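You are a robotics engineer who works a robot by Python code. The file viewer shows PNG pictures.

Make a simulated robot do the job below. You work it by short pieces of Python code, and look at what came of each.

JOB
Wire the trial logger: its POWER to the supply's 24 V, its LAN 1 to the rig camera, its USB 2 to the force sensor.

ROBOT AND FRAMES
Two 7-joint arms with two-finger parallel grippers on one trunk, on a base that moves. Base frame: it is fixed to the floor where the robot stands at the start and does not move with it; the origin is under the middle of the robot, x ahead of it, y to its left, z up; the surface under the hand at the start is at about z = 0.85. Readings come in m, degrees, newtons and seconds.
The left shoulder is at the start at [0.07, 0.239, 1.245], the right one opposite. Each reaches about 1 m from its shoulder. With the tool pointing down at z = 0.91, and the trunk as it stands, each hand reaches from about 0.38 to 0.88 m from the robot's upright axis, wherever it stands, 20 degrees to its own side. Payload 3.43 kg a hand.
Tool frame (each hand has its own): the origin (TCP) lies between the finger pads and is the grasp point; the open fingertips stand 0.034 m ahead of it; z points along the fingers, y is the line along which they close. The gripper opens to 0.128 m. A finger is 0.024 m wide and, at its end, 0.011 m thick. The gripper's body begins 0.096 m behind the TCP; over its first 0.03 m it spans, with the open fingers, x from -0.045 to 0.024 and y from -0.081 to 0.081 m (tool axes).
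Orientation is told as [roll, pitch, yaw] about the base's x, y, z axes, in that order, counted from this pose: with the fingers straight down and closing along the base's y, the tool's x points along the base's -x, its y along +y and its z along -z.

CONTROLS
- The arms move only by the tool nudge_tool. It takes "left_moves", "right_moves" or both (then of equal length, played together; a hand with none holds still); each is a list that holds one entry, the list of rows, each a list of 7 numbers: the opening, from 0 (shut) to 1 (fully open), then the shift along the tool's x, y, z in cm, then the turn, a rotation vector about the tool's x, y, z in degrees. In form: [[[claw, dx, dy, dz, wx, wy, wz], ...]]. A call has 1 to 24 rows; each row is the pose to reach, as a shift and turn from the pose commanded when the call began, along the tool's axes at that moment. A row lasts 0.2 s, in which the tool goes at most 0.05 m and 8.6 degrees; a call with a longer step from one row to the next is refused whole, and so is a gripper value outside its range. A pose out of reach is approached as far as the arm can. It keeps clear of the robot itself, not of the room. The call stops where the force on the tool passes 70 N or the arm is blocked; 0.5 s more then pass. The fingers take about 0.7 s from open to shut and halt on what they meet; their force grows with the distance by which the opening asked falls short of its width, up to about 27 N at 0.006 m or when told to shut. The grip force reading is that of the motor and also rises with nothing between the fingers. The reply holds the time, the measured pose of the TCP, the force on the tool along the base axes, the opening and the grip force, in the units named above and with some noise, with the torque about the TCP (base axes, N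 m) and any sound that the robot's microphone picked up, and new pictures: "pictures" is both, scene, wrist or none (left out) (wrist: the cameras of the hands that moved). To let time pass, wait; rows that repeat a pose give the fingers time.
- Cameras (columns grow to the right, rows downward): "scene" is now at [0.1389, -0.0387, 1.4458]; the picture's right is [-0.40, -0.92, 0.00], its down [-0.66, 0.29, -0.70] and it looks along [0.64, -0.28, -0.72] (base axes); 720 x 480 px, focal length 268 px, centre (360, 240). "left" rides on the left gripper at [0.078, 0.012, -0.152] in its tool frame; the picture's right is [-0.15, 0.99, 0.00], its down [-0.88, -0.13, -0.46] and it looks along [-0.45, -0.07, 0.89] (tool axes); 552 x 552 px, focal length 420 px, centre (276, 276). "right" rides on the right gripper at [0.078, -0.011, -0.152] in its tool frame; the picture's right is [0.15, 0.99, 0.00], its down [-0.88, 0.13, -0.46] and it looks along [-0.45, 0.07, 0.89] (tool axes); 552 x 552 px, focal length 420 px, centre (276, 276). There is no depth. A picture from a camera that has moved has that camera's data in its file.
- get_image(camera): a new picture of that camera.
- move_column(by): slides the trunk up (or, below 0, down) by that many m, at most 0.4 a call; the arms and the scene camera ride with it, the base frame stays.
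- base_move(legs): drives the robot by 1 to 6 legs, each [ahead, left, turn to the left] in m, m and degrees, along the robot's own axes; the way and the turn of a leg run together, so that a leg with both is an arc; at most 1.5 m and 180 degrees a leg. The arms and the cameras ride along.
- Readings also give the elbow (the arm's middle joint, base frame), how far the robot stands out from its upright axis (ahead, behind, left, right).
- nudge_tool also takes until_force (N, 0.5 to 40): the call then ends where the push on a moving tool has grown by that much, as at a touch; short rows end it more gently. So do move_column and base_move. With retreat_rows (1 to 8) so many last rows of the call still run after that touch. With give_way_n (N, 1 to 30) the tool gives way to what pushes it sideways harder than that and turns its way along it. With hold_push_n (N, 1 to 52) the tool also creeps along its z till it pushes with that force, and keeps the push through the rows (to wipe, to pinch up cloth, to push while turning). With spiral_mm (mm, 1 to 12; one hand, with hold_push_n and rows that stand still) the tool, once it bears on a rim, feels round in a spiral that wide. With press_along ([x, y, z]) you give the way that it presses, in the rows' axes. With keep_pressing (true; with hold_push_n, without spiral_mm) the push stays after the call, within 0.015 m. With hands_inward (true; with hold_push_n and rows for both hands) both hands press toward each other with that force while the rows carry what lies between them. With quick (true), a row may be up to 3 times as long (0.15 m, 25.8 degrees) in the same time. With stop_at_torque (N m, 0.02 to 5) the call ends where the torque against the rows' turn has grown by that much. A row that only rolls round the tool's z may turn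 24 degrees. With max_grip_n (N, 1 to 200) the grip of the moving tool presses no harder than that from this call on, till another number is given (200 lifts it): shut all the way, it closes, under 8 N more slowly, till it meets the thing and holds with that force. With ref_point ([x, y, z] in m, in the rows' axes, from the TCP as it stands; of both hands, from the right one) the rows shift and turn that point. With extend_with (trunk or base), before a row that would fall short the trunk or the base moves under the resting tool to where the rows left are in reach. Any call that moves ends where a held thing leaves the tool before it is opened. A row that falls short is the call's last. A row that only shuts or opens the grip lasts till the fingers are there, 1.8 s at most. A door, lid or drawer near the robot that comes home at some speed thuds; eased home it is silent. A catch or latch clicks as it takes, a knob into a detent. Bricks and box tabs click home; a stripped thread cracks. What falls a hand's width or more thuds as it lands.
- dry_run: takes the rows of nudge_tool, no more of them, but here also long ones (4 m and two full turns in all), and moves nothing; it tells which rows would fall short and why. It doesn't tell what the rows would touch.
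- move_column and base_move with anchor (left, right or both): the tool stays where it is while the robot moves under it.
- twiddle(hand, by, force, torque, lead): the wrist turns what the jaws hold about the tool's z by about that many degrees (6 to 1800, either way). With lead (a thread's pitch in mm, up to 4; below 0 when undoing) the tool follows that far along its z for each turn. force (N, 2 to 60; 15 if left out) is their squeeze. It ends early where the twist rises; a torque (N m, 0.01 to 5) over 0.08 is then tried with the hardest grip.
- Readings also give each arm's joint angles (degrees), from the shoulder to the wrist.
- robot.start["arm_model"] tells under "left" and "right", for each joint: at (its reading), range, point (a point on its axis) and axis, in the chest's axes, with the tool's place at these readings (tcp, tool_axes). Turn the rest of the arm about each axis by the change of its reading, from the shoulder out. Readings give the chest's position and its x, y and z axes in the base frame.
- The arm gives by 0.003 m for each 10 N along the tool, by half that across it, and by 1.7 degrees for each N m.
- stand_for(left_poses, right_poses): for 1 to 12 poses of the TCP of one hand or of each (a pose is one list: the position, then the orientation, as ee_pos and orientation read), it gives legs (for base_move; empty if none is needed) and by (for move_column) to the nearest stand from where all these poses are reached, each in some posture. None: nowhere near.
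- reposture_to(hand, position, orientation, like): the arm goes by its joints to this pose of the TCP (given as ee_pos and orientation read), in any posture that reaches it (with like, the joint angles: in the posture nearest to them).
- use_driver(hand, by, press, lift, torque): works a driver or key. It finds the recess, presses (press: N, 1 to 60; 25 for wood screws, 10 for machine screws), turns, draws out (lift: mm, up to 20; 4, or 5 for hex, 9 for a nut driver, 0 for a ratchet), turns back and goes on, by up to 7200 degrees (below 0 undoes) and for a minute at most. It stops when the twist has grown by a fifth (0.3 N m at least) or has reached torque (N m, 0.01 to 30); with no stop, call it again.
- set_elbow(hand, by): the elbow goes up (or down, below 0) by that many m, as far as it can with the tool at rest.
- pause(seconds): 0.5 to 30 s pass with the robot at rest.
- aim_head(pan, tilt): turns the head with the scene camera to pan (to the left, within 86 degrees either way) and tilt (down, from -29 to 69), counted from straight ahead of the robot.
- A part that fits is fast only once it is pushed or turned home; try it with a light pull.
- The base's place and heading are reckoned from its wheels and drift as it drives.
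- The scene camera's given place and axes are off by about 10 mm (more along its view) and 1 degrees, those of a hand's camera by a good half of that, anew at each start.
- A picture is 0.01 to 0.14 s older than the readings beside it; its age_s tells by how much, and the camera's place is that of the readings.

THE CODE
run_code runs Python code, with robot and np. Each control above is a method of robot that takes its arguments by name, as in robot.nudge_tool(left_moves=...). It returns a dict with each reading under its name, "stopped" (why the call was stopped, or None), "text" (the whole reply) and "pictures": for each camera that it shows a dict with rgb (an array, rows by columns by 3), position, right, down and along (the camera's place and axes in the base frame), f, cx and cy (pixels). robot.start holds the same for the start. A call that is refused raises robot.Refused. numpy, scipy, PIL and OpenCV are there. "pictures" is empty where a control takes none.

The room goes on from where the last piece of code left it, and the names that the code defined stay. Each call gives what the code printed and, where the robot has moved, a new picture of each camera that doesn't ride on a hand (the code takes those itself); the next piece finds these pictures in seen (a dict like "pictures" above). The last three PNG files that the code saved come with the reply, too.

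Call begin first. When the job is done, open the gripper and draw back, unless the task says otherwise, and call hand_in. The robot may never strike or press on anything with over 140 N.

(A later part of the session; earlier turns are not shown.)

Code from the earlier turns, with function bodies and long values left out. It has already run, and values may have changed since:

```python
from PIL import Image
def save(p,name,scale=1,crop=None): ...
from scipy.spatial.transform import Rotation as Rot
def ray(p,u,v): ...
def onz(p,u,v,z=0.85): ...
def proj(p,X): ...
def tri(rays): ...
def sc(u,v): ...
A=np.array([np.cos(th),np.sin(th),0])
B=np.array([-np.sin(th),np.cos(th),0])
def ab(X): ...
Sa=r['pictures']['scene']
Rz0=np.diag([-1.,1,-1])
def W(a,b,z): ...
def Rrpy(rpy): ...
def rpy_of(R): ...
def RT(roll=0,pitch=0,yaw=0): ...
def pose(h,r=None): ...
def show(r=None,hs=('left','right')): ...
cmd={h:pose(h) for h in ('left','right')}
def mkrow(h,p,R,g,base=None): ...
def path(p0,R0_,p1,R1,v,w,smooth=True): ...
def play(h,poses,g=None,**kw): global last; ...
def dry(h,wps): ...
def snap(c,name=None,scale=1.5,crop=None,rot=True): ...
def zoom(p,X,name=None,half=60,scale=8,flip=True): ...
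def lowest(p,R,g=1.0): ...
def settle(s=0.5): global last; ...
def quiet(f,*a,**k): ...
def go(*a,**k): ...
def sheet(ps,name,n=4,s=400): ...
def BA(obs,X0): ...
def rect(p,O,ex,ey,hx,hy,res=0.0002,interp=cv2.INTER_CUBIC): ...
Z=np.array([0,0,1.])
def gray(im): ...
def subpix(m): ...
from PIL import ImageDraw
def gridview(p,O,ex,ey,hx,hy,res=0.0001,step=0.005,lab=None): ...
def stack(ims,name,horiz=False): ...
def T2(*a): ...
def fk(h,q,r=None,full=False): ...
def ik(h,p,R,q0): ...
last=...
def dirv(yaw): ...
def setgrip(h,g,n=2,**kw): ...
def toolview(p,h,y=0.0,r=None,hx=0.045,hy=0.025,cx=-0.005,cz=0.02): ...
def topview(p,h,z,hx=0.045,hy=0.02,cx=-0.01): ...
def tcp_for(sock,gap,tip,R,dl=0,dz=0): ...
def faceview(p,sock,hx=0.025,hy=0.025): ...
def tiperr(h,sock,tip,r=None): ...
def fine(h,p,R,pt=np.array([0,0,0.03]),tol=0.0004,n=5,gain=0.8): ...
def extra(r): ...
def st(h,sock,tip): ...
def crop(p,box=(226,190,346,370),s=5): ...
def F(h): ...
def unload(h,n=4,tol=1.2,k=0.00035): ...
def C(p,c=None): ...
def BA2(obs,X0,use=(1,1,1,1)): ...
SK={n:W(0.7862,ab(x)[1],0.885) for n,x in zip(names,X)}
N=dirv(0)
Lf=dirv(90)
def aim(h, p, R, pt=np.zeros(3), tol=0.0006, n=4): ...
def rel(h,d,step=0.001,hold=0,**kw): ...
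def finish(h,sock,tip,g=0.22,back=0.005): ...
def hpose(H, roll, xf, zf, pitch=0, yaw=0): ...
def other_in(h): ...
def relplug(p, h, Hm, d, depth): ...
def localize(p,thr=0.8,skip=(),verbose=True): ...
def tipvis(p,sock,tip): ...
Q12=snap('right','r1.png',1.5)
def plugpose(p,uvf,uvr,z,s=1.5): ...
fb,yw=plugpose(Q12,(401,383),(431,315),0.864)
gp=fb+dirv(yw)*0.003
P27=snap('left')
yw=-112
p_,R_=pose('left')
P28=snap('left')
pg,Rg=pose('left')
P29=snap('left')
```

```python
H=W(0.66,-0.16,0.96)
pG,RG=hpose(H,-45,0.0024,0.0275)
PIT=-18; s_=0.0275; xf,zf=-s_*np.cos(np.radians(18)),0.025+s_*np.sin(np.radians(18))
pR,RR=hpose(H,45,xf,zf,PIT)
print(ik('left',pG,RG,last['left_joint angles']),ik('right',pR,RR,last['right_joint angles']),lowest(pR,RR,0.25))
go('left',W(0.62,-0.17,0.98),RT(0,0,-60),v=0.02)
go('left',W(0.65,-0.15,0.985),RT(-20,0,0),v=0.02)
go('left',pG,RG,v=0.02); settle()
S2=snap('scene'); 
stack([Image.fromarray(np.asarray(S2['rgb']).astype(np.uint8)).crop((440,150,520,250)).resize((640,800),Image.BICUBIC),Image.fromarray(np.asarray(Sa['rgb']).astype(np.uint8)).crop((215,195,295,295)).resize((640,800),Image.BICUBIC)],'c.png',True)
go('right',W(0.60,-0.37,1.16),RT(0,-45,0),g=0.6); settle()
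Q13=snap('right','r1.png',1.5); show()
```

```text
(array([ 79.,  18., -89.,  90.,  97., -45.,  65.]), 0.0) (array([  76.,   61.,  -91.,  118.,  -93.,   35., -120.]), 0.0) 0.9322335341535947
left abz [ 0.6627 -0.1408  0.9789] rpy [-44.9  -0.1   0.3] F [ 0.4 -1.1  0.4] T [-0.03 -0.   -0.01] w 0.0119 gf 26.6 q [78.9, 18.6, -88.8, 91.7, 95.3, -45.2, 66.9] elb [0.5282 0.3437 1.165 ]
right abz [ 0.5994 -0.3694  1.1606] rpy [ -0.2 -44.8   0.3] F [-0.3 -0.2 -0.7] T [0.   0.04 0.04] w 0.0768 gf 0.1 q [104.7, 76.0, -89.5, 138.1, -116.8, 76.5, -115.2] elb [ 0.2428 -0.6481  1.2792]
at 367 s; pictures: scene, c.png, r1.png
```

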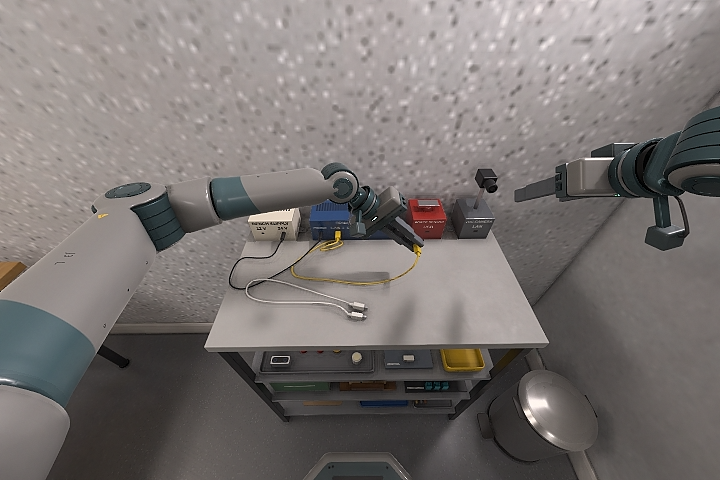

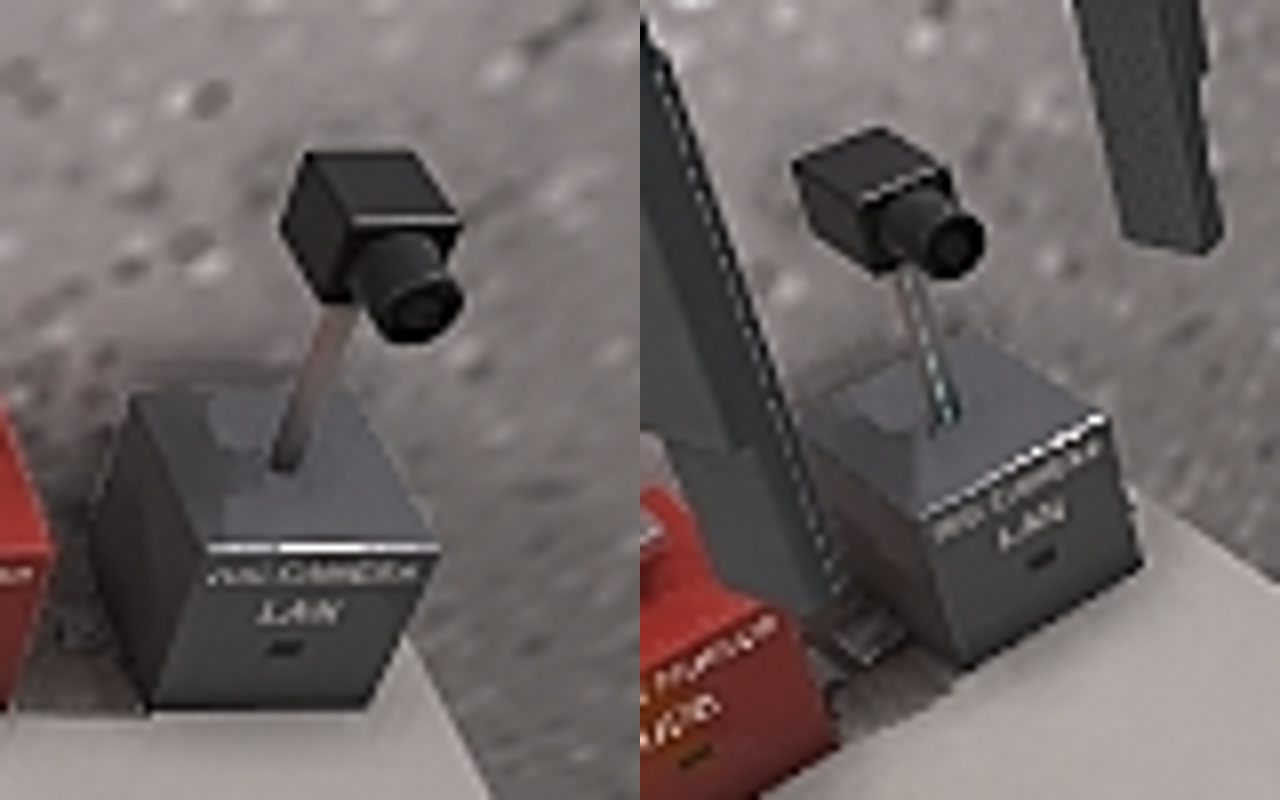

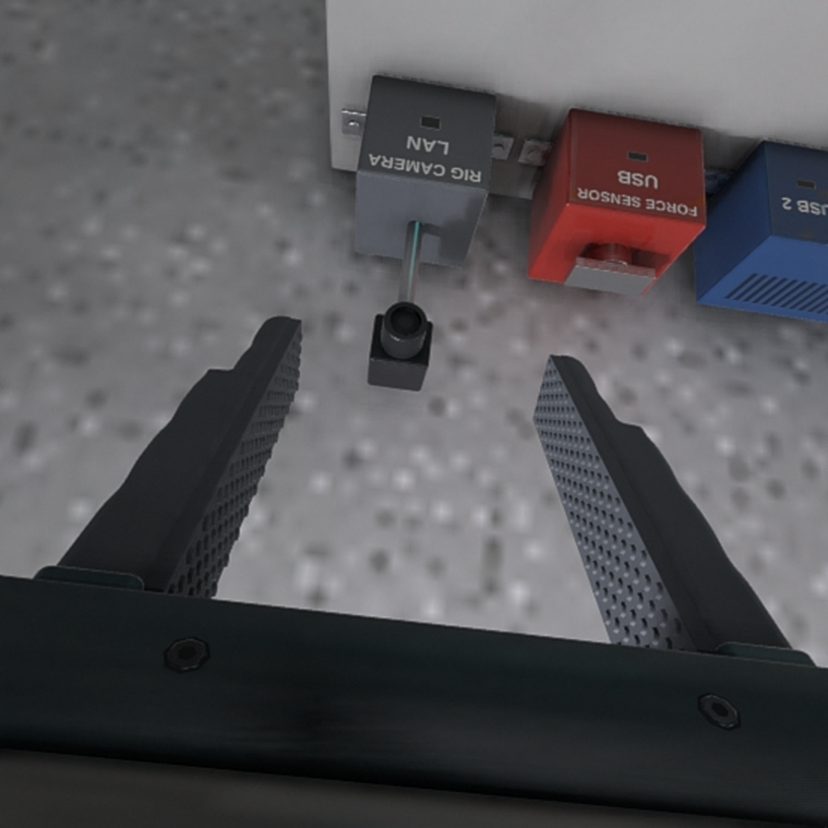

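```python
# scene camera: correct its offset with the socket seen in the same picture
o,d=ray(S2,440+285/8,150+648/8); Xs=o+d*((SK['CLAN']-o)@d); print('scene miss',ab(Xs-SK['CLAN']))
o2,d2=ray(S2,440+422/8,150+310/8); o2=o2-(Xs-SK['CLAN'])
Xl,e=tri([(o2,d2),ray(C(Q13),405/1.5,321/1.5)]); print('lens front',ab(Xl),e)
o,d=ray(C(Q13),405/1.5,321/1.5)
for pit in (0,-15,-18,-22,-25):
    c,s=np.cos(np.radians(-pit)),np.sin(np.radians(-pit))
    p_,R_=hpose(SK['CLAN'],0,-0.0275*c,0.025+0.0275*s,pit)
    print(pit,[ab(p_+R_@np.array(x))[[0,2]] for x in [(-0.045,0,-0.096),(-0.045,0,-0.126),(-0.05,0,-0.16),(-0.012,0,-0.05)]])
```

```text
scene miss [0.0067 0.0099 0.0008]
lens front [ 0.7902 -0.3708  1.036 ] [np.float64(1.1305082405023952e-05), np.float64(1.1305082405126455e-05)]
0 [array([0.8037, 1.006 ]), array([0.8037, 1.036 ]), array([0.8087, 1.07  ]), array([0.7707, 0.96  ])]
-15 [array([0.7708, 1.0135]), array([0.7631, 1.0425]), array([0.7591, 1.0766]), array([0.7509, 0.9606])]
-18 [array([0.7641, 1.014 ]), array([0.7548, 1.0425]), array([0.7491, 1.0764]), array([0.7469, 0.96  ])]
-22 [array([0.7551, 1.014 ]), array([0.7439, 1.0419]), array([0.7358, 1.0753]), array([0.7417, 0.959 ])]
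-25 [array([0.7483, 1.0137]), array([0.7357, 1.0409]), array([0.7258, 1.0738]), array([0.7379, 0.958 ])]
at 367 s; pictures: none, as the robot has not moved
```

```python
pg,Rg=pose('left'); Hm=pg+Rg@np.array([0.0024,0,0.0275])
s_=0.0285; c18,s18=np.cos(np.radians(18)),np.sin(np.radians(18))
pR,RR=hpose(Hm,45,-s_*c18,0.025+s_*s18,-18)
go('right',pR-RR[:,2]*0.12,RR,g=0.25)
go('right',pR-RR[:,2]*0.035,RR,v=0.015); settle(); show()
a1=snap('right'); a2=snap('left'); sheet([a1,a2],'c.png',2,800)
def plugtop(p,Hm,Rp,depth,hx=0.045,hy=0.022): return gridview(p,Hm-Rp[:,2]*depth,-Rp[:,0],-Rp[:,1],hx,hy)
Rp=RT(45,0,0)
stack([plugtop(a1,Hm,Rp,0.006),topview(a2,'left',0.0205,cx=0.01)],'y.png')
```

```text
left abz [ 0.6629 -0.1387  0.9789] rpy [-45.   -0.1   0.3] F [-0.4  0.3 -0.2] T [-0.02  0.   -0.03] w 0.0119 gf 27.6 q [78.2, 18.5, -89.1, 91.4, 94.9, -44.7, 66.5] elb [0.5302 0.3414 1.169 ]
right abz [ 0.6131 -0.1998  0.9976] rpy [ 46.6 -12.6 -13.2] F [-0.7  0.4 -0.2] T [-0.   -0.02 -0.01] w 0.0325 gf 0.0 q [80.8, 64.7, -94.6, 120.4, -88.5, 33.9, -122.8] elb [ 0.3256 -0.6131  1.2161]
at 372 s; pictures: scene, c.png, y.png
```

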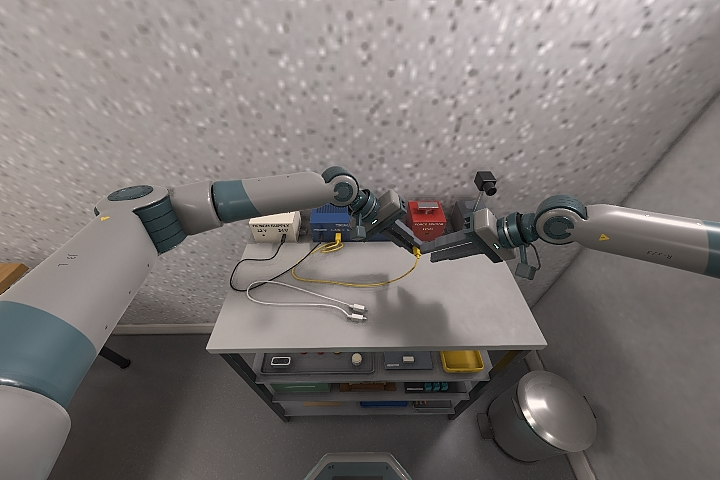

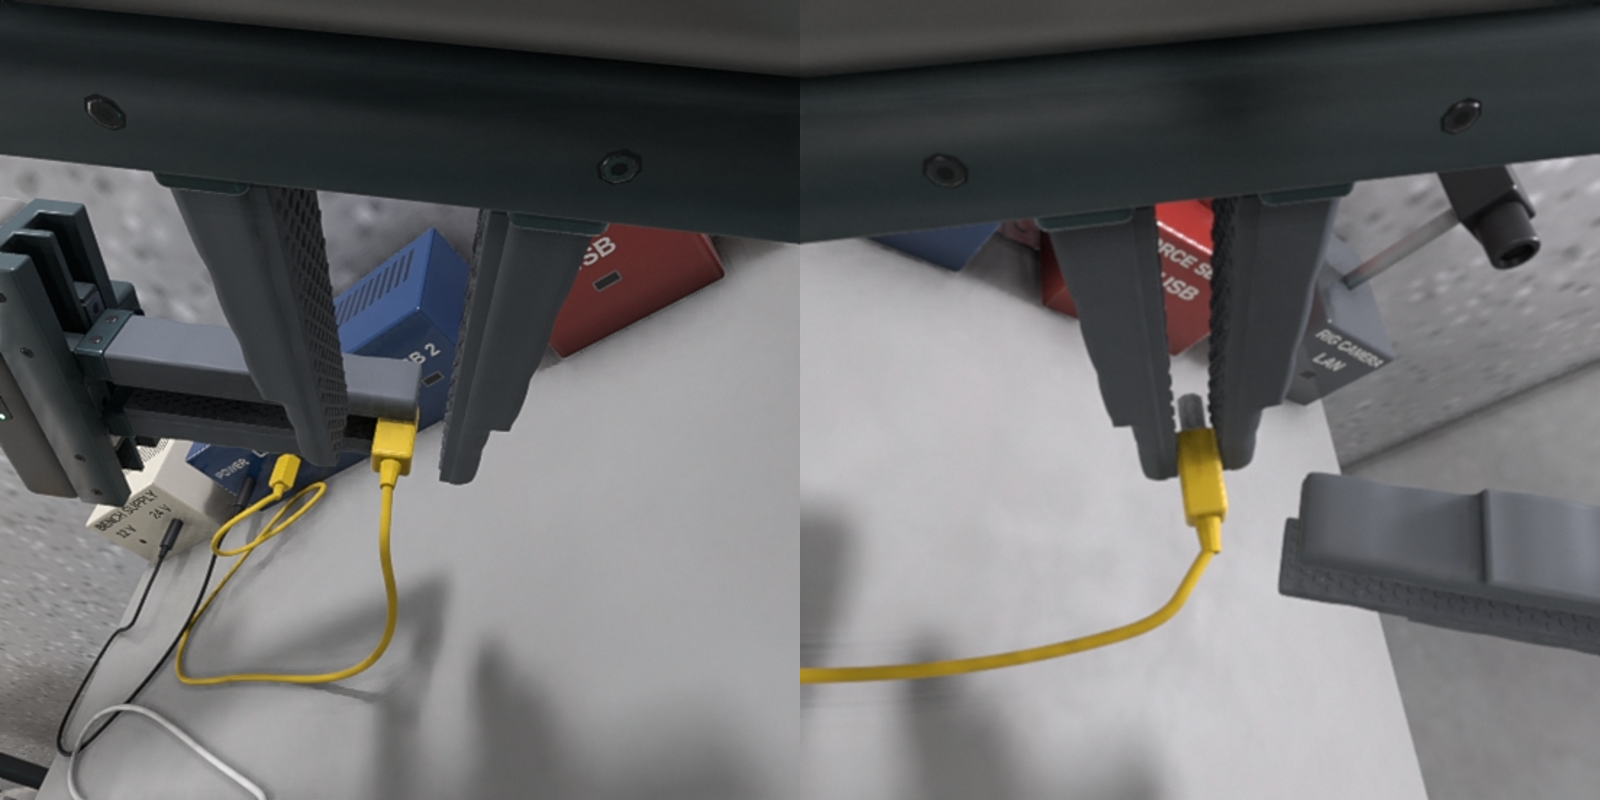

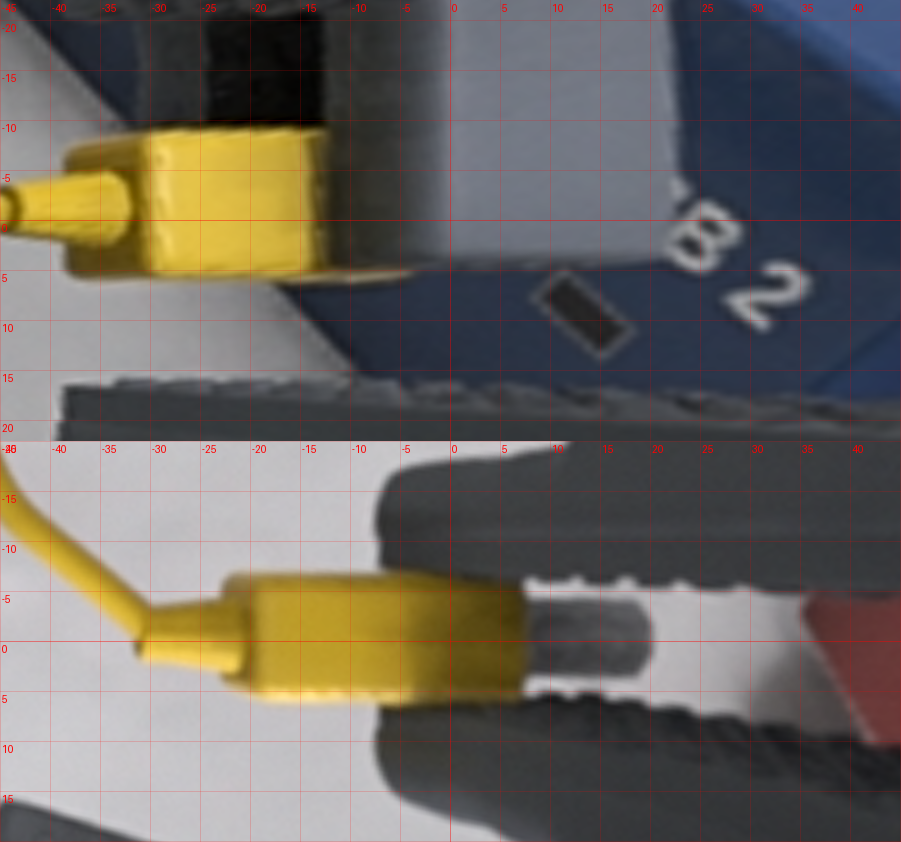

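```python
def overlay(p,hands,box=(176,150,396,330),s=5,pts=()):
    im=crop(p,box,s); d=ImageDraw.Draw(im); q=C(p)
    def uv(X): u=proj(q,X); return ((u[0]-box[0])*s,(u[1]-box[1])*s)
    for h in hands:
        pt,Rt=pose(h); w=last[h+'_grip_width']/2
        for sy in(-1,1):
            c=[pt+Rt@np.array([x,sy*w,z]) for x,z in((-0.012,0.0),(-0.012,0.034),(0.012,0.034),(0.012,0.0))]
            d.line([uv(x) for x in c],fill=(255,0,0) if h=='left' else (0,255,0),width=1)
    for X in pts: u,v=uv(X); d.ellipse([u-3,v-3,u+3,v+3],outline=(0,255,255))
    return im
stack([overlay(a1,['left','right'],(196,170,356,320)),overlay(a2,['left','right'],(120,120,340,270))],'c.png',True)
```

```text
at 372 s; pictures: c.png
```

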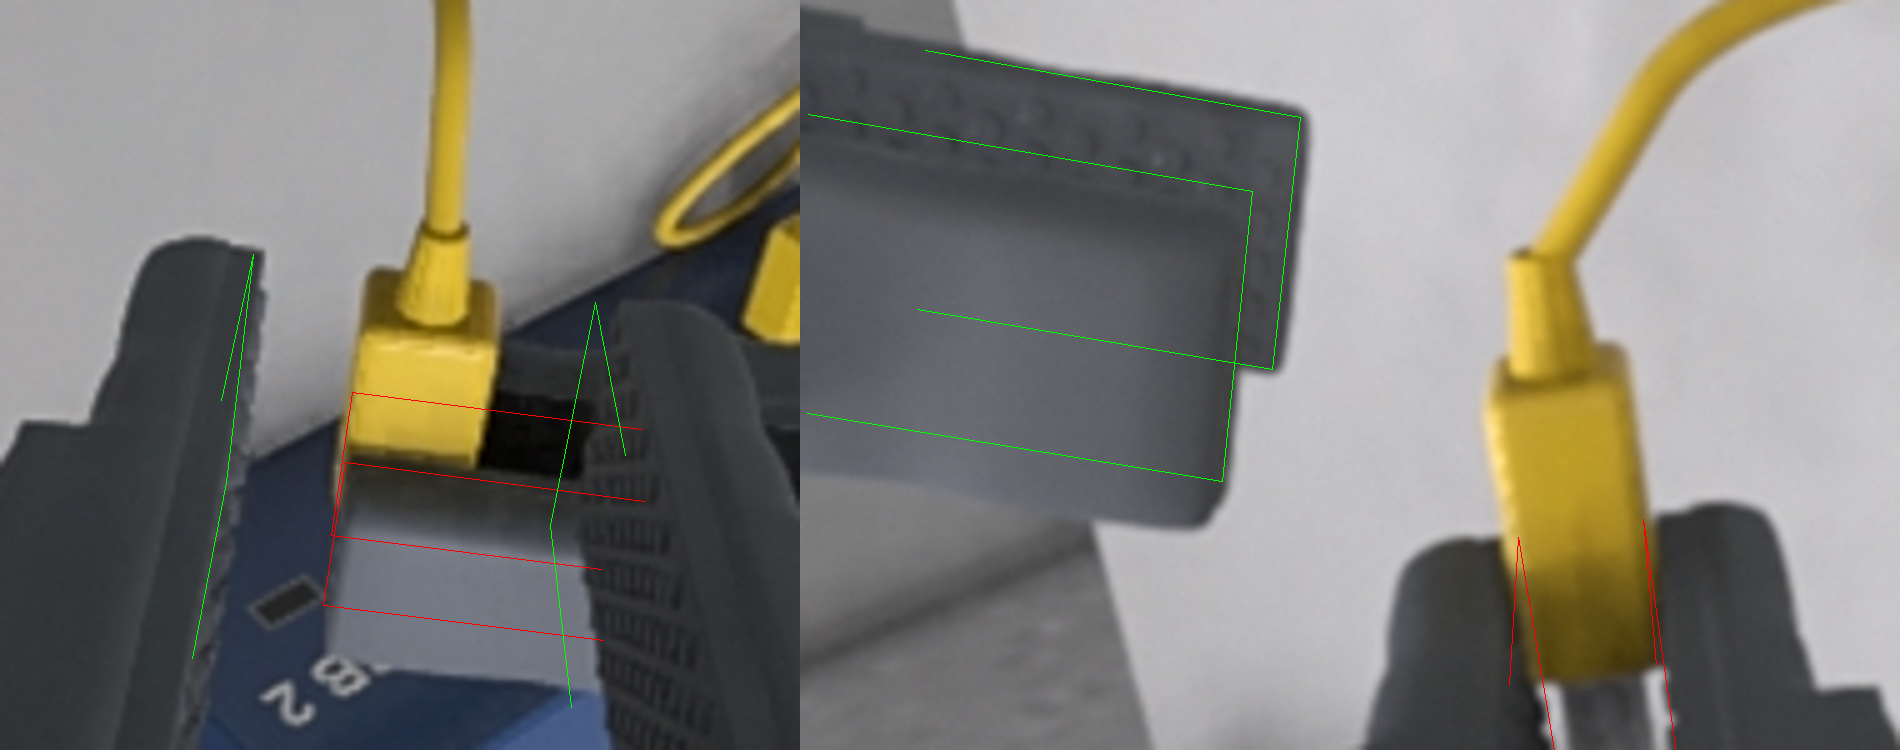

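```python
pg,Rg=pose('left'); Hm=pg+Rg@np.array([0.0024,0,0.0275])
pR,RR=hpose(Hm,45,-s_*c18,0.025+s_*s18,-18)
go('right',pR,RR,v=0.004,until_force=4); settle(); show()
a1=snap('right'); a2=snap('left')
stack([overlay(a1,['left','right'],(196,170,356,320)),overlay(a2,['left','right'],(176,150,356,300))],'c.png',True)
def plugframe(h,face,pitch):
    # plug frame (origin at the front face's centre) from the hand that holds it
    p,R=pose(h); return p+R@face, R@Rz0.T@Rot.from_euler('y',-pitch,degrees=True).as_matrix()@Rz0
pr,Rr=pose('right'); pg,Rg=pose('left'); face=Rr.T@(pg+Rg@np.array([0.0024,0,0.0275])-pr); print(face)
o_,Rp=plugframe('right',np.array([face[0],0,face[2]]),-18)
stack([plugtop(a1,o_,Rp,0.006),topview(a2,'left',0.0205,cx=0.01)],'y.png')
```

```text
left abz [ 0.6629 -0.1387  0.9789] rpy [-45.   -0.1   0.3] F [-0.4  0.3 -1. ] T [-0.01 -0.03  0.  ] w 0.0119 gf 26.9 q [77.8, 18.4, -89.3, 91.2, 94.6, -44.4, 66.2] elb [0.53   0.3383 1.1739]
right abz [ 0.6251 -0.1752  0.9766] rpy [ 46.3 -12.6 -12.5] F [-0.1  0.7 -0.2] T [ 0.01 -0.05 -0.03] w 0.0325 gf 0.0 q [78.7, 60.4, -95.6, 118.1, -93.3, 32.2, -119.7] elb [ 0.3518 -0.599   1.2104]
[-0.0265 -0.0002  0.0338]
at 375 s; pictures: scene, c.png, y.png
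```

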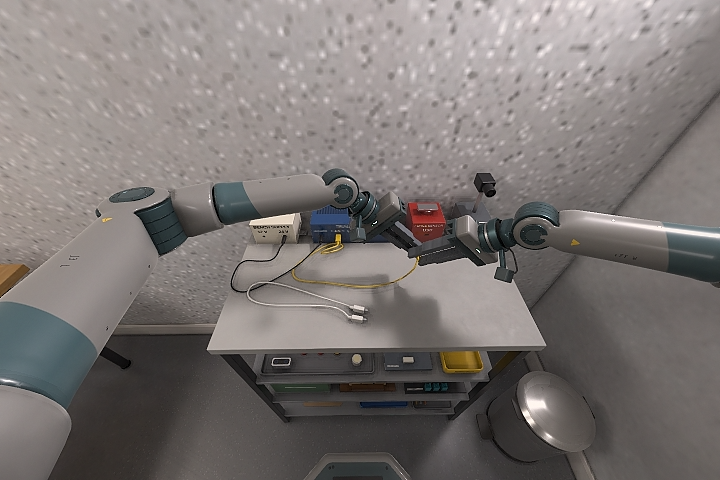

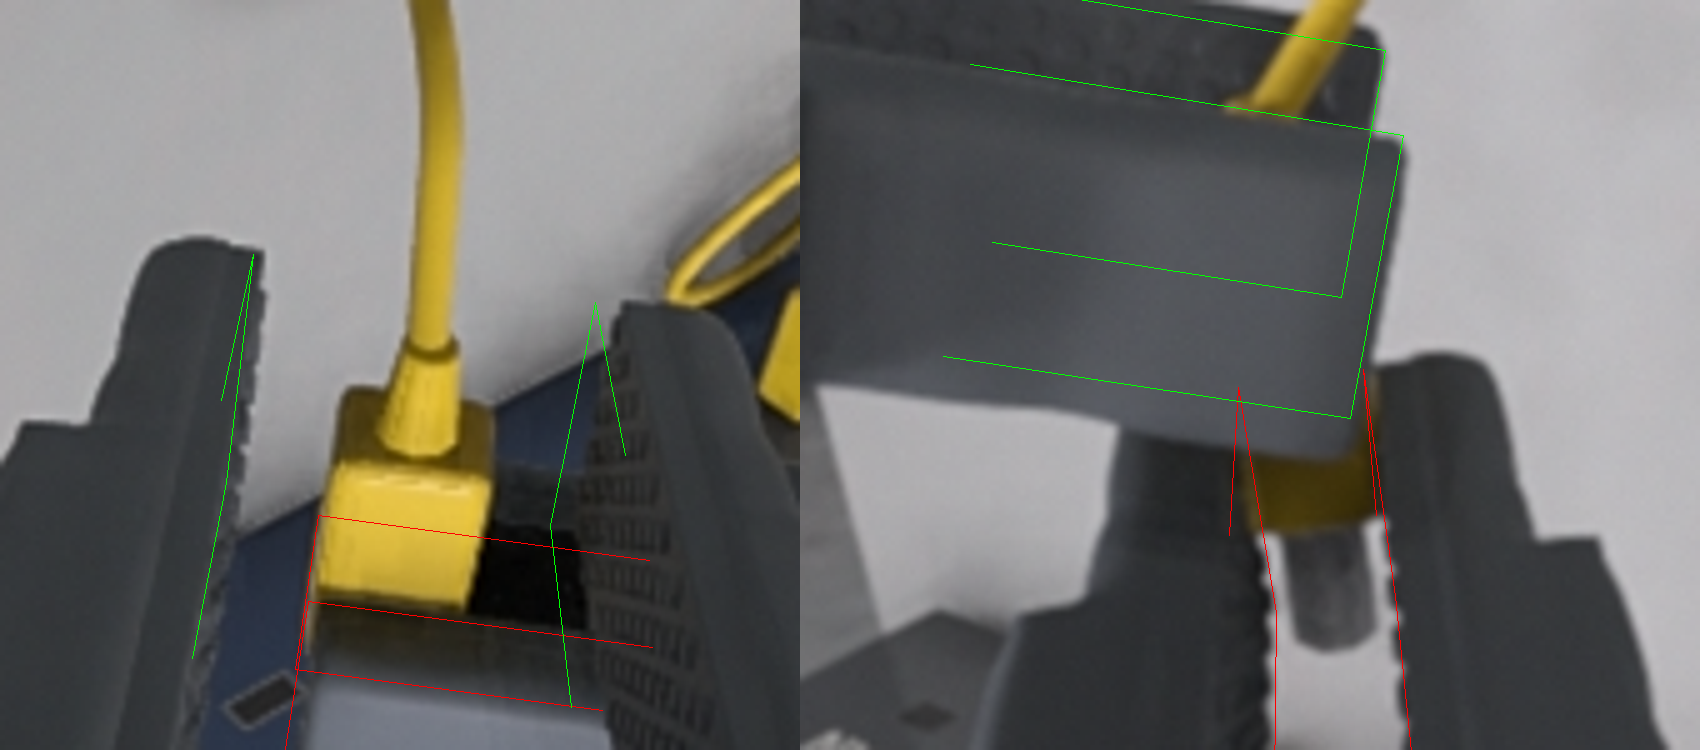

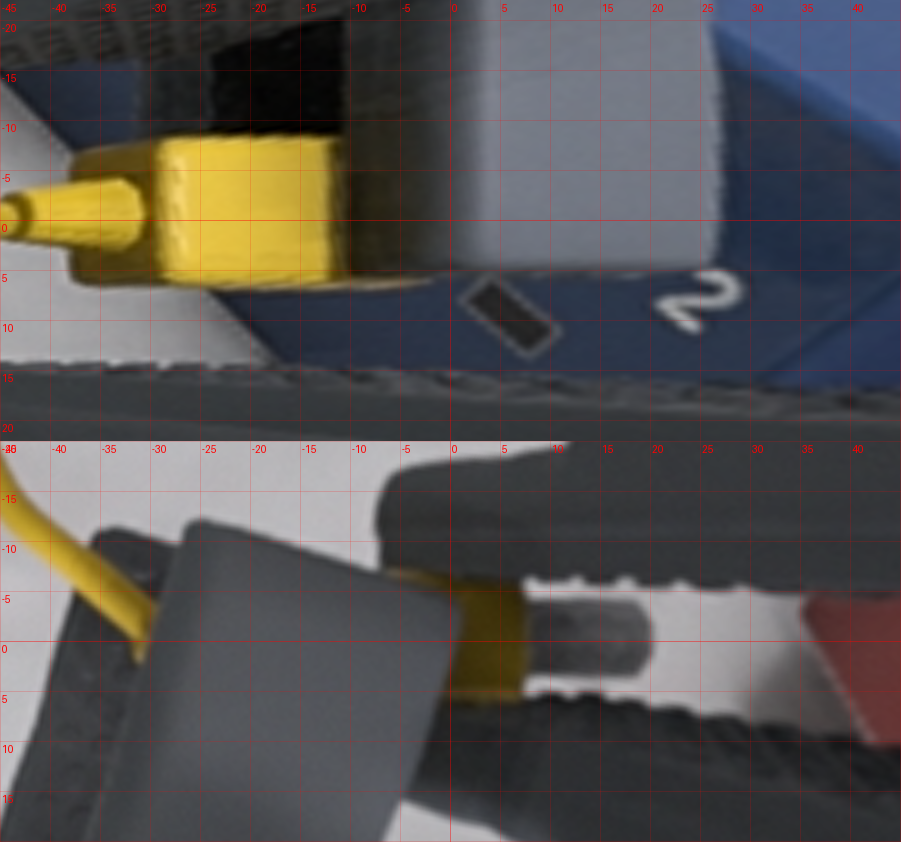

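```python
rel('right',N*0.0012+Rr@np.array([0,-0.0006,0.0005]),hold=1,until_force=4)
extra(setgrip('right',0.14,2)); extra(setgrip('right',0.0)); settle(); show()
a1=snap('right'); a2=snap('left')
pr,Rr=pose('right'); pg,Rg=pose('left'); face=Rr.T@(pg+Rg@np.array([0.0024,0,0.0275])-pr); print(face, 'dir',Rr.T@(-Rg[:,0]))
face[1]=0
v=[]
if 0.012<last['right_grip_width']<0.016:
    cmd['left']=pose('left'); extra(setgrip('left',0.25,3))
    go('left',pg-Rg[:,2]*0.05+N*0.004,Rg,v=0.01); settle(); show()
    a3=snap('right'); a4=snap('left')
    o_,Rp=plugframe('right',face,-18)
    v+=[plugtop(a3,o_,Rp,0.004),gridview(a4,o_,-Rp[:,0],Rp[:,2],0.045,0.022)]
    stack(v,'y.png'); overlay(a4,['right'],(156,130,356,300)).save('c.png')
```

```text
left abz [ 0.663  -0.1383  0.9794] rpy [-45.    0.1   0.3] F [0.1 1.  0.9] T [0.02 0.02 0.01] w 0.0119 gf 27.0 q [77.9, 18.5, -89.3, 91.2, 94.8, -44.5, 66.2] elb [0.53   0.3417 1.1721]
right abz [ 0.6259 -0.1748  0.976 ] rpy [ 46.2 -12.8 -12.5] F [ 0.2 -1.3 -0.1] T [-0.09  0.03  0.  ] w 0.0139 gf 27.1 q [78.5, 60.2, -95.5, 118.0, -93.6, 32.0, -119.7] elb [ 0.3538 -0.5976  1.2089]
[-0.0259  0.0007  0.033 ] dir [-0.9505 -0.0038  0.3106]
left abz [ 0.6664 -0.1034  1.0152] rpy [-45.    0.1   0.3] F [ 0.1 -0.2  0.1] T [ 0.   -0.01 -0.06] w 0.0321 gf 0.1 q [80.0, 22.9, -86.7, 94.3, 97.9, -47.9, 65.0] elb [0.5229 0.374  1.1903]
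right abz [ 0.6261 -0.1745  0.9762] rpy [ 46.3 -12.8 -12.5] F [ 0.4 -0.4 -0.9] T [0.02 0.02 0.  ] w 0.0139 gf 26.9 q [78.5, 60.3, -95.5, 118.0, -93.4, 31.9, -119.9] elb [ 0.3538 -0.5976  1.2089]
at 382 s; pictures: scene, y.png, c.png
```

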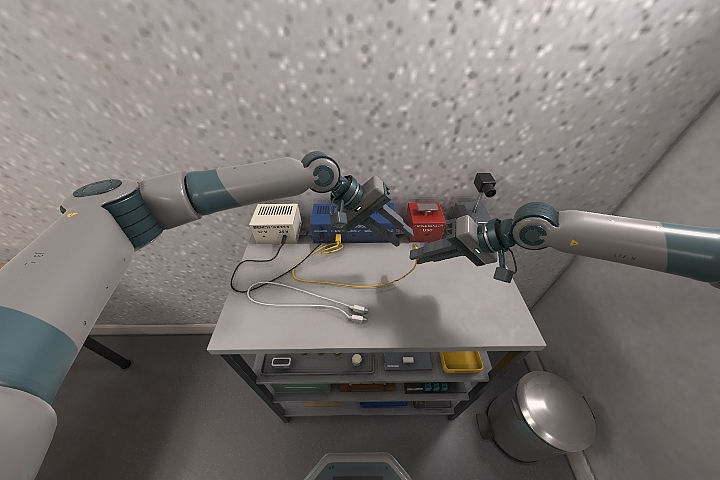

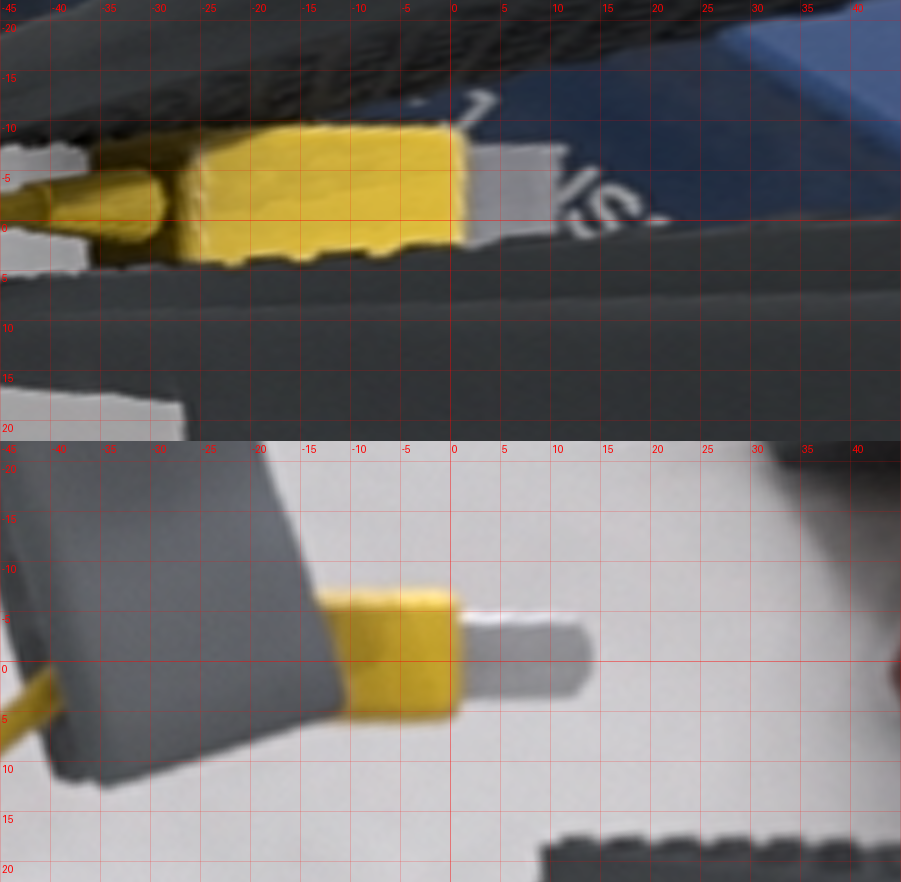

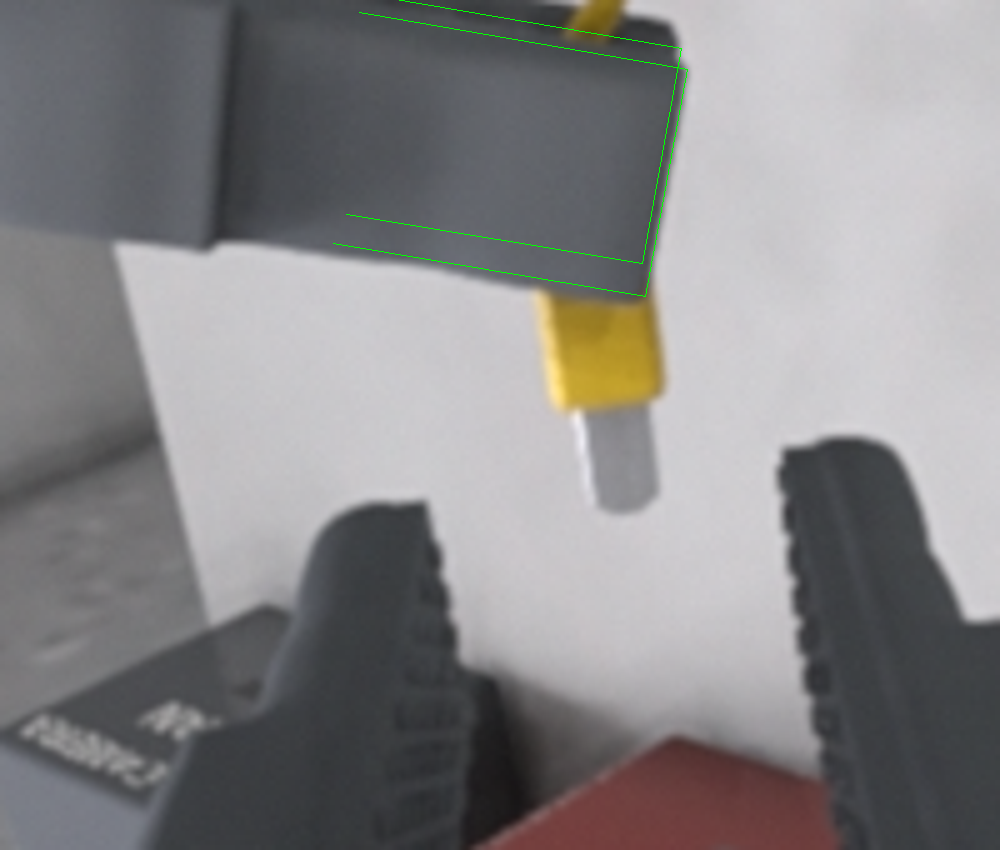

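```python
go('left',W(0.60,0.05,1.05),RT(-20,0,0))
tip=face+0.0125*np.array([-c18,0,s18])+np.array([0,0.0018,0]); Rins=RT(0,-18,0); print(tip)
go('right',W(0.64,-0.26,0.95),Rins,v=0.015)
go('right',tcp_for('CLAN',0.05,tip,Rins)+Z*0.01,Rins,v=0.015); settle(); show(hs=['right'])
go('right',tcp_for('CLAN',0.015,tip,Rins),Rins,v=0.008); settle(); st('right','CLAN',tip)
Q14=snap('right','r1.png',1.5); print(tipvis(Q14,'CLAN',tip))
def insview(p,h,tip,pitch,up):
    pt,Rt=p['pose']; Rp=Rt@Rz0.T@Rot.from_euler('y',-pitch,degrees=True).as_matrix()@Rz0
    return gridview(p,pt+Rt@tip-Rp[:,2]*up,-Rp[:,0],-Rp[:,1],0.04,0.02)
stack([insview(Q14,'right',tip,-18,0.004),faceview(Q14,'CLAN')],'y.png',True)
```

```text
[-0.0378  0.0018  0.0368]
right abz [ 0.6887 -0.3734  0.9196] rpy [  0.3 -18.   -0.3] F [-0.4  0.1  0.6] T [0.03 0.01 0.03] w 0.0139 gf 27.2 q [87.5, 57.9, -105.4, 104.8, -111.2, 61.6, -126.3] elb [ 0.3674 -0.5853  1.2461]
tip(n,l,z) mm [-14.8   0.1  -0.6] F [ 0.1 -0.2  0.2] T [ 0.05 -0.   -0.01] rpy [ -0.3 -18.   -0.1] w 0.0139
loc [('SUSB', 0.95, -1.4, 0.5)] d [ 0.6 -0.7 -0. ] [-0.   -0.   -0.03] res [-0.1  0. ]
[-14.2305  -0.6653  -0.5682]
at 391 s; pictures: scene, r1.png, y.png
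```

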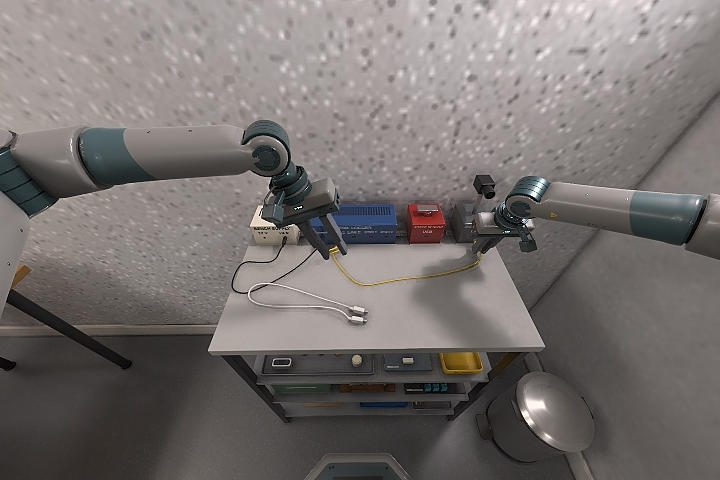

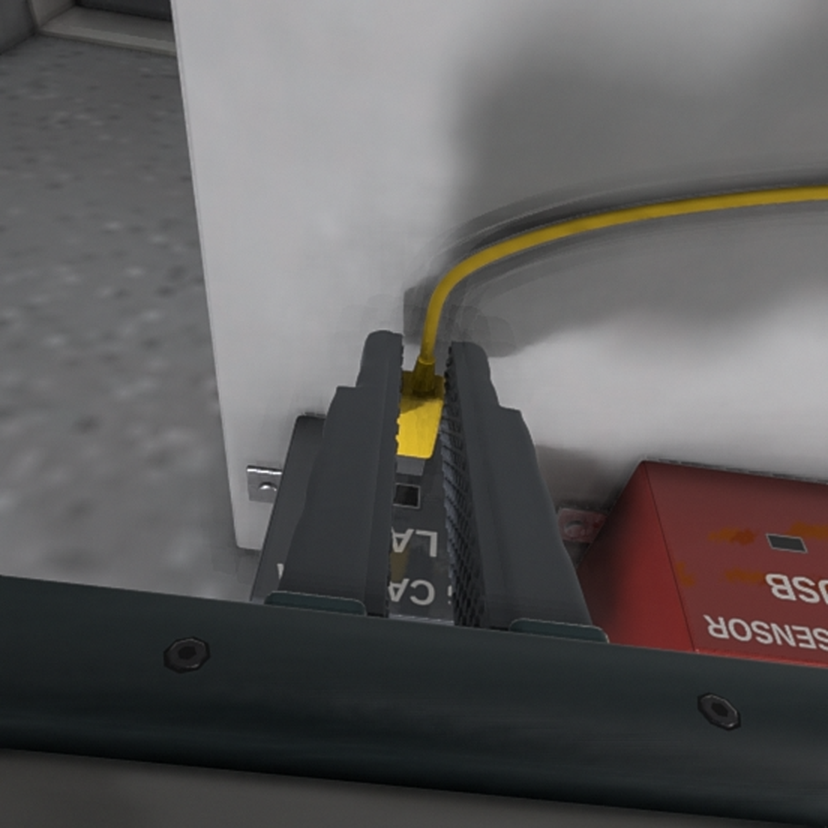

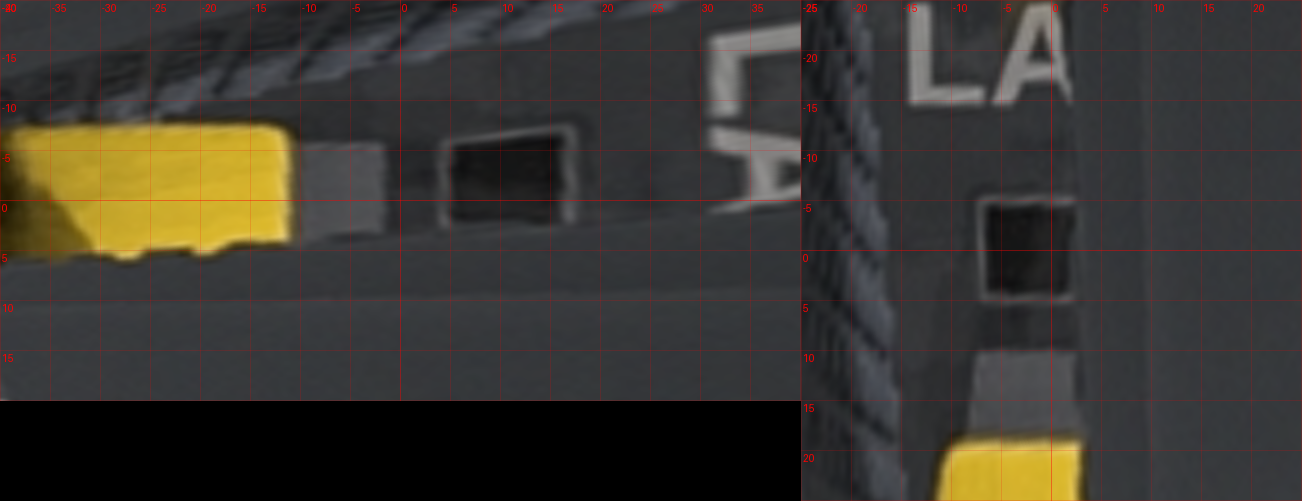

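```python
rel('right',N*0.010+Lf*0.0004+Z*0.0004,step=0.003,hold=1); settle(); st('right','CLAN',tip)
Q15=snap('right'); print(tipvis(Q15,'CLAN',tip))
rel('right',N*0.012,until_force=6); st('right','CLAN',tip)
Q16=snap('right')
stack([insview(Q15,'right',tip,-18,0.004),insview(Q16,'right',tip,-18,0.004)],'y.png')
```

```text
tip(n,l,z) mm [-5.7  1.4 -0.1] F [0.1 0.  0.1] T [ 0.03 -0.01 -0.03] rpy [ -0.3 -18.   -0.1] w 0.0139
loc [('SUSB', 0.95, -1.6, 1.2)] d [ 0.9 -0.7  0.3] [ 0.01 -0.01 -0.04] res [-0.1  0. ]
[-4.8265  0.6541  0.269 ]
tip(n,l,z) mm [ 5.2  0.9 -1.3] F [-3.7 -2.7  1.2] T [-0.03  0.01 -0.05] rpy [ -0.5 -18.   -0.3] w 0.0139
at 396 s; pictures: scene, y.png
```

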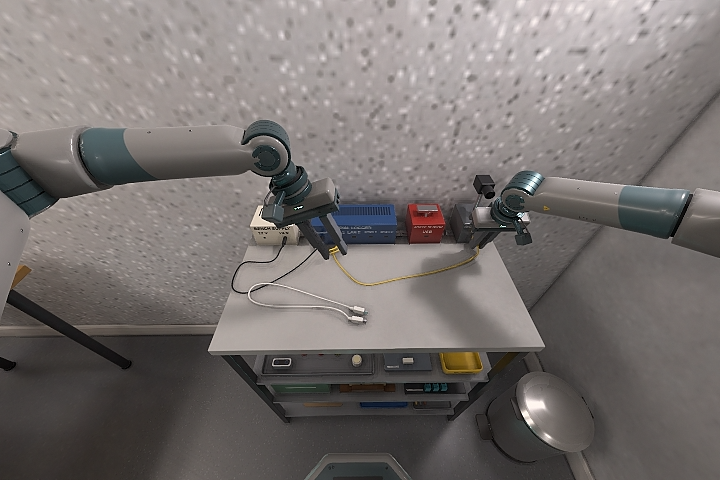

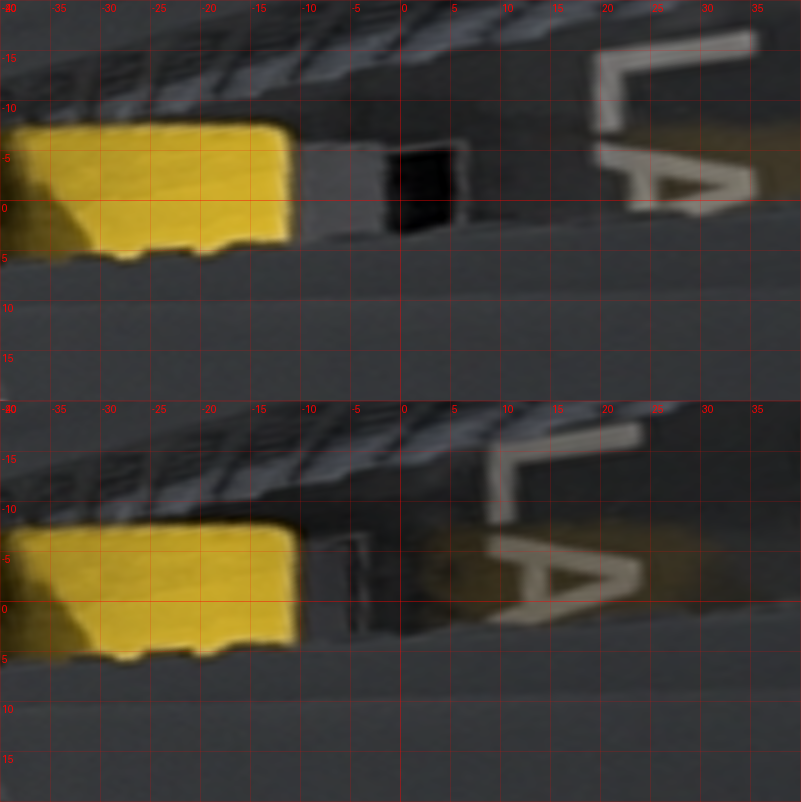

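```python
rel('right',-Lf*0.0005+Z*0.0005,hold=1)
rel('right',N*0.016,until_force=17,hold=2); st('right','CLAN',tip); settle(); st('right','CLAN',tip)
Q17=snap('right')
stack([insview(Q17,'right',tip,-18,0.004)],'y.png')
```

```text
['heard: snap', "stopped in row 17 (right hand): the force on the tool changed by as much as was asked; the commanded pose now lies on the row's line, as far along as the tool got"]
tip(n,l,z) mm [11.9  0.5 -1.1] F [-6.1 -1.9  3. ] T [-0.05  0.02 -0.04] rpy [ -0.4 -16.8  -0.3] w 0.0139
tip(n,l,z) mm [11.9  0.6 -1.1] F [-6.  -0.4  3.6] T [-0.05  0.09 -0.01] rpy [ -0.4 -16.8  -0.2] w 0.0139
at 401 s; pictures: scene, y.png
```

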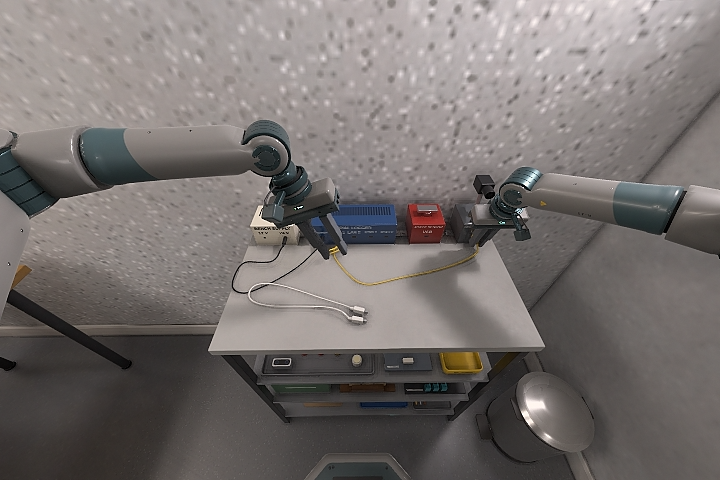

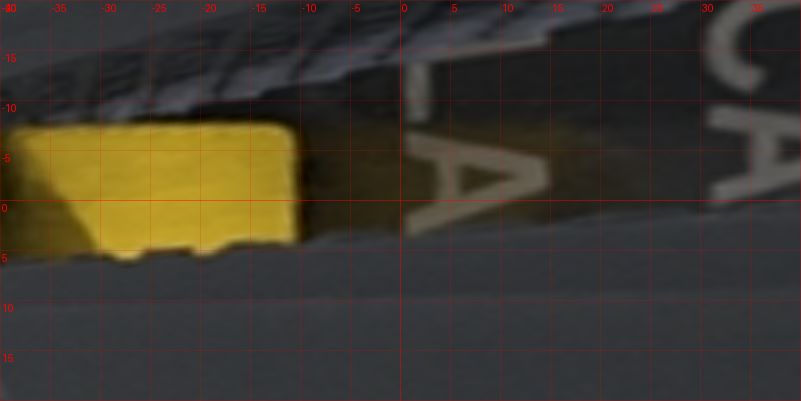

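```python
finish('right','CLAN',tip,g=0.22,back=0.025)
Q18=snap('right','r1.png',1.5)
go('right',W(0.62,-0.33,1.0),RT(0,-10,0))
go('left',W(0.58,0.25,1.06),RT(0,0,0))
go('right',W(0.58,-0.12,1.0),RT(0,0,-60))
go('right',W(0.545,-0.06,0.93),RT(0,0,-100)); settle(); show()
Q19=snap('right','r2.png',1.5)
gridview(Q19,W(0.54,0.0,0.866),-B,-A,0.06,0.04).save('y.png')
```

```text
pull: tip(n,l,z) mm [11.8  0.5 -1. ] F [ 4.3 -1.9  1.3] T [-0.05 -0.13 -0.06] rpy [ -0.4 -17.3  -0.3] w 0.0139
repush: tip(n,l,z) mm [11.8  0.5 -1. ] F [-5.6 -0.2  4.4] T [-0.01 -0.05 -0.02] rpy [ -0.3 -17.1  -0.3] w 0.0139
tip(n,l,z) mm [11.8  0.5 -1. ] F [-2.7 -0.8  0.4] T [ 0.01  0.05 -0.01] rpy [ -0.3 -16.8  -0.4] w 0.0139
left abz [0.5788 0.2521 1.0586] rpy [-0.3  0.1  0.1] F [-0.6 -0.2 -0.1] T [-0.01 -0.01  0.01] w 0.0321 gf 0.0 q [101.8, 50.7, -100.6, 118.5, 95.8, -85.0, 67.3] elb [0.414  0.547  1.3199]
right abz [ 0.5441 -0.0577  0.93  ] rpy [ -0.4  -0.2 -99.9] F [ 0.3 -0.1  0.6] T [ 0.04  0.05 -0.01] w 0.0279 gf 0.0 q [85.9, 24.2, -101.3, 115.3, -98.9, 80.1, 12.0] elb [ 0.5205 -0.3873  1.2333]
at 419 s; pictures: scene, r1.png, r2.png, y.png
```

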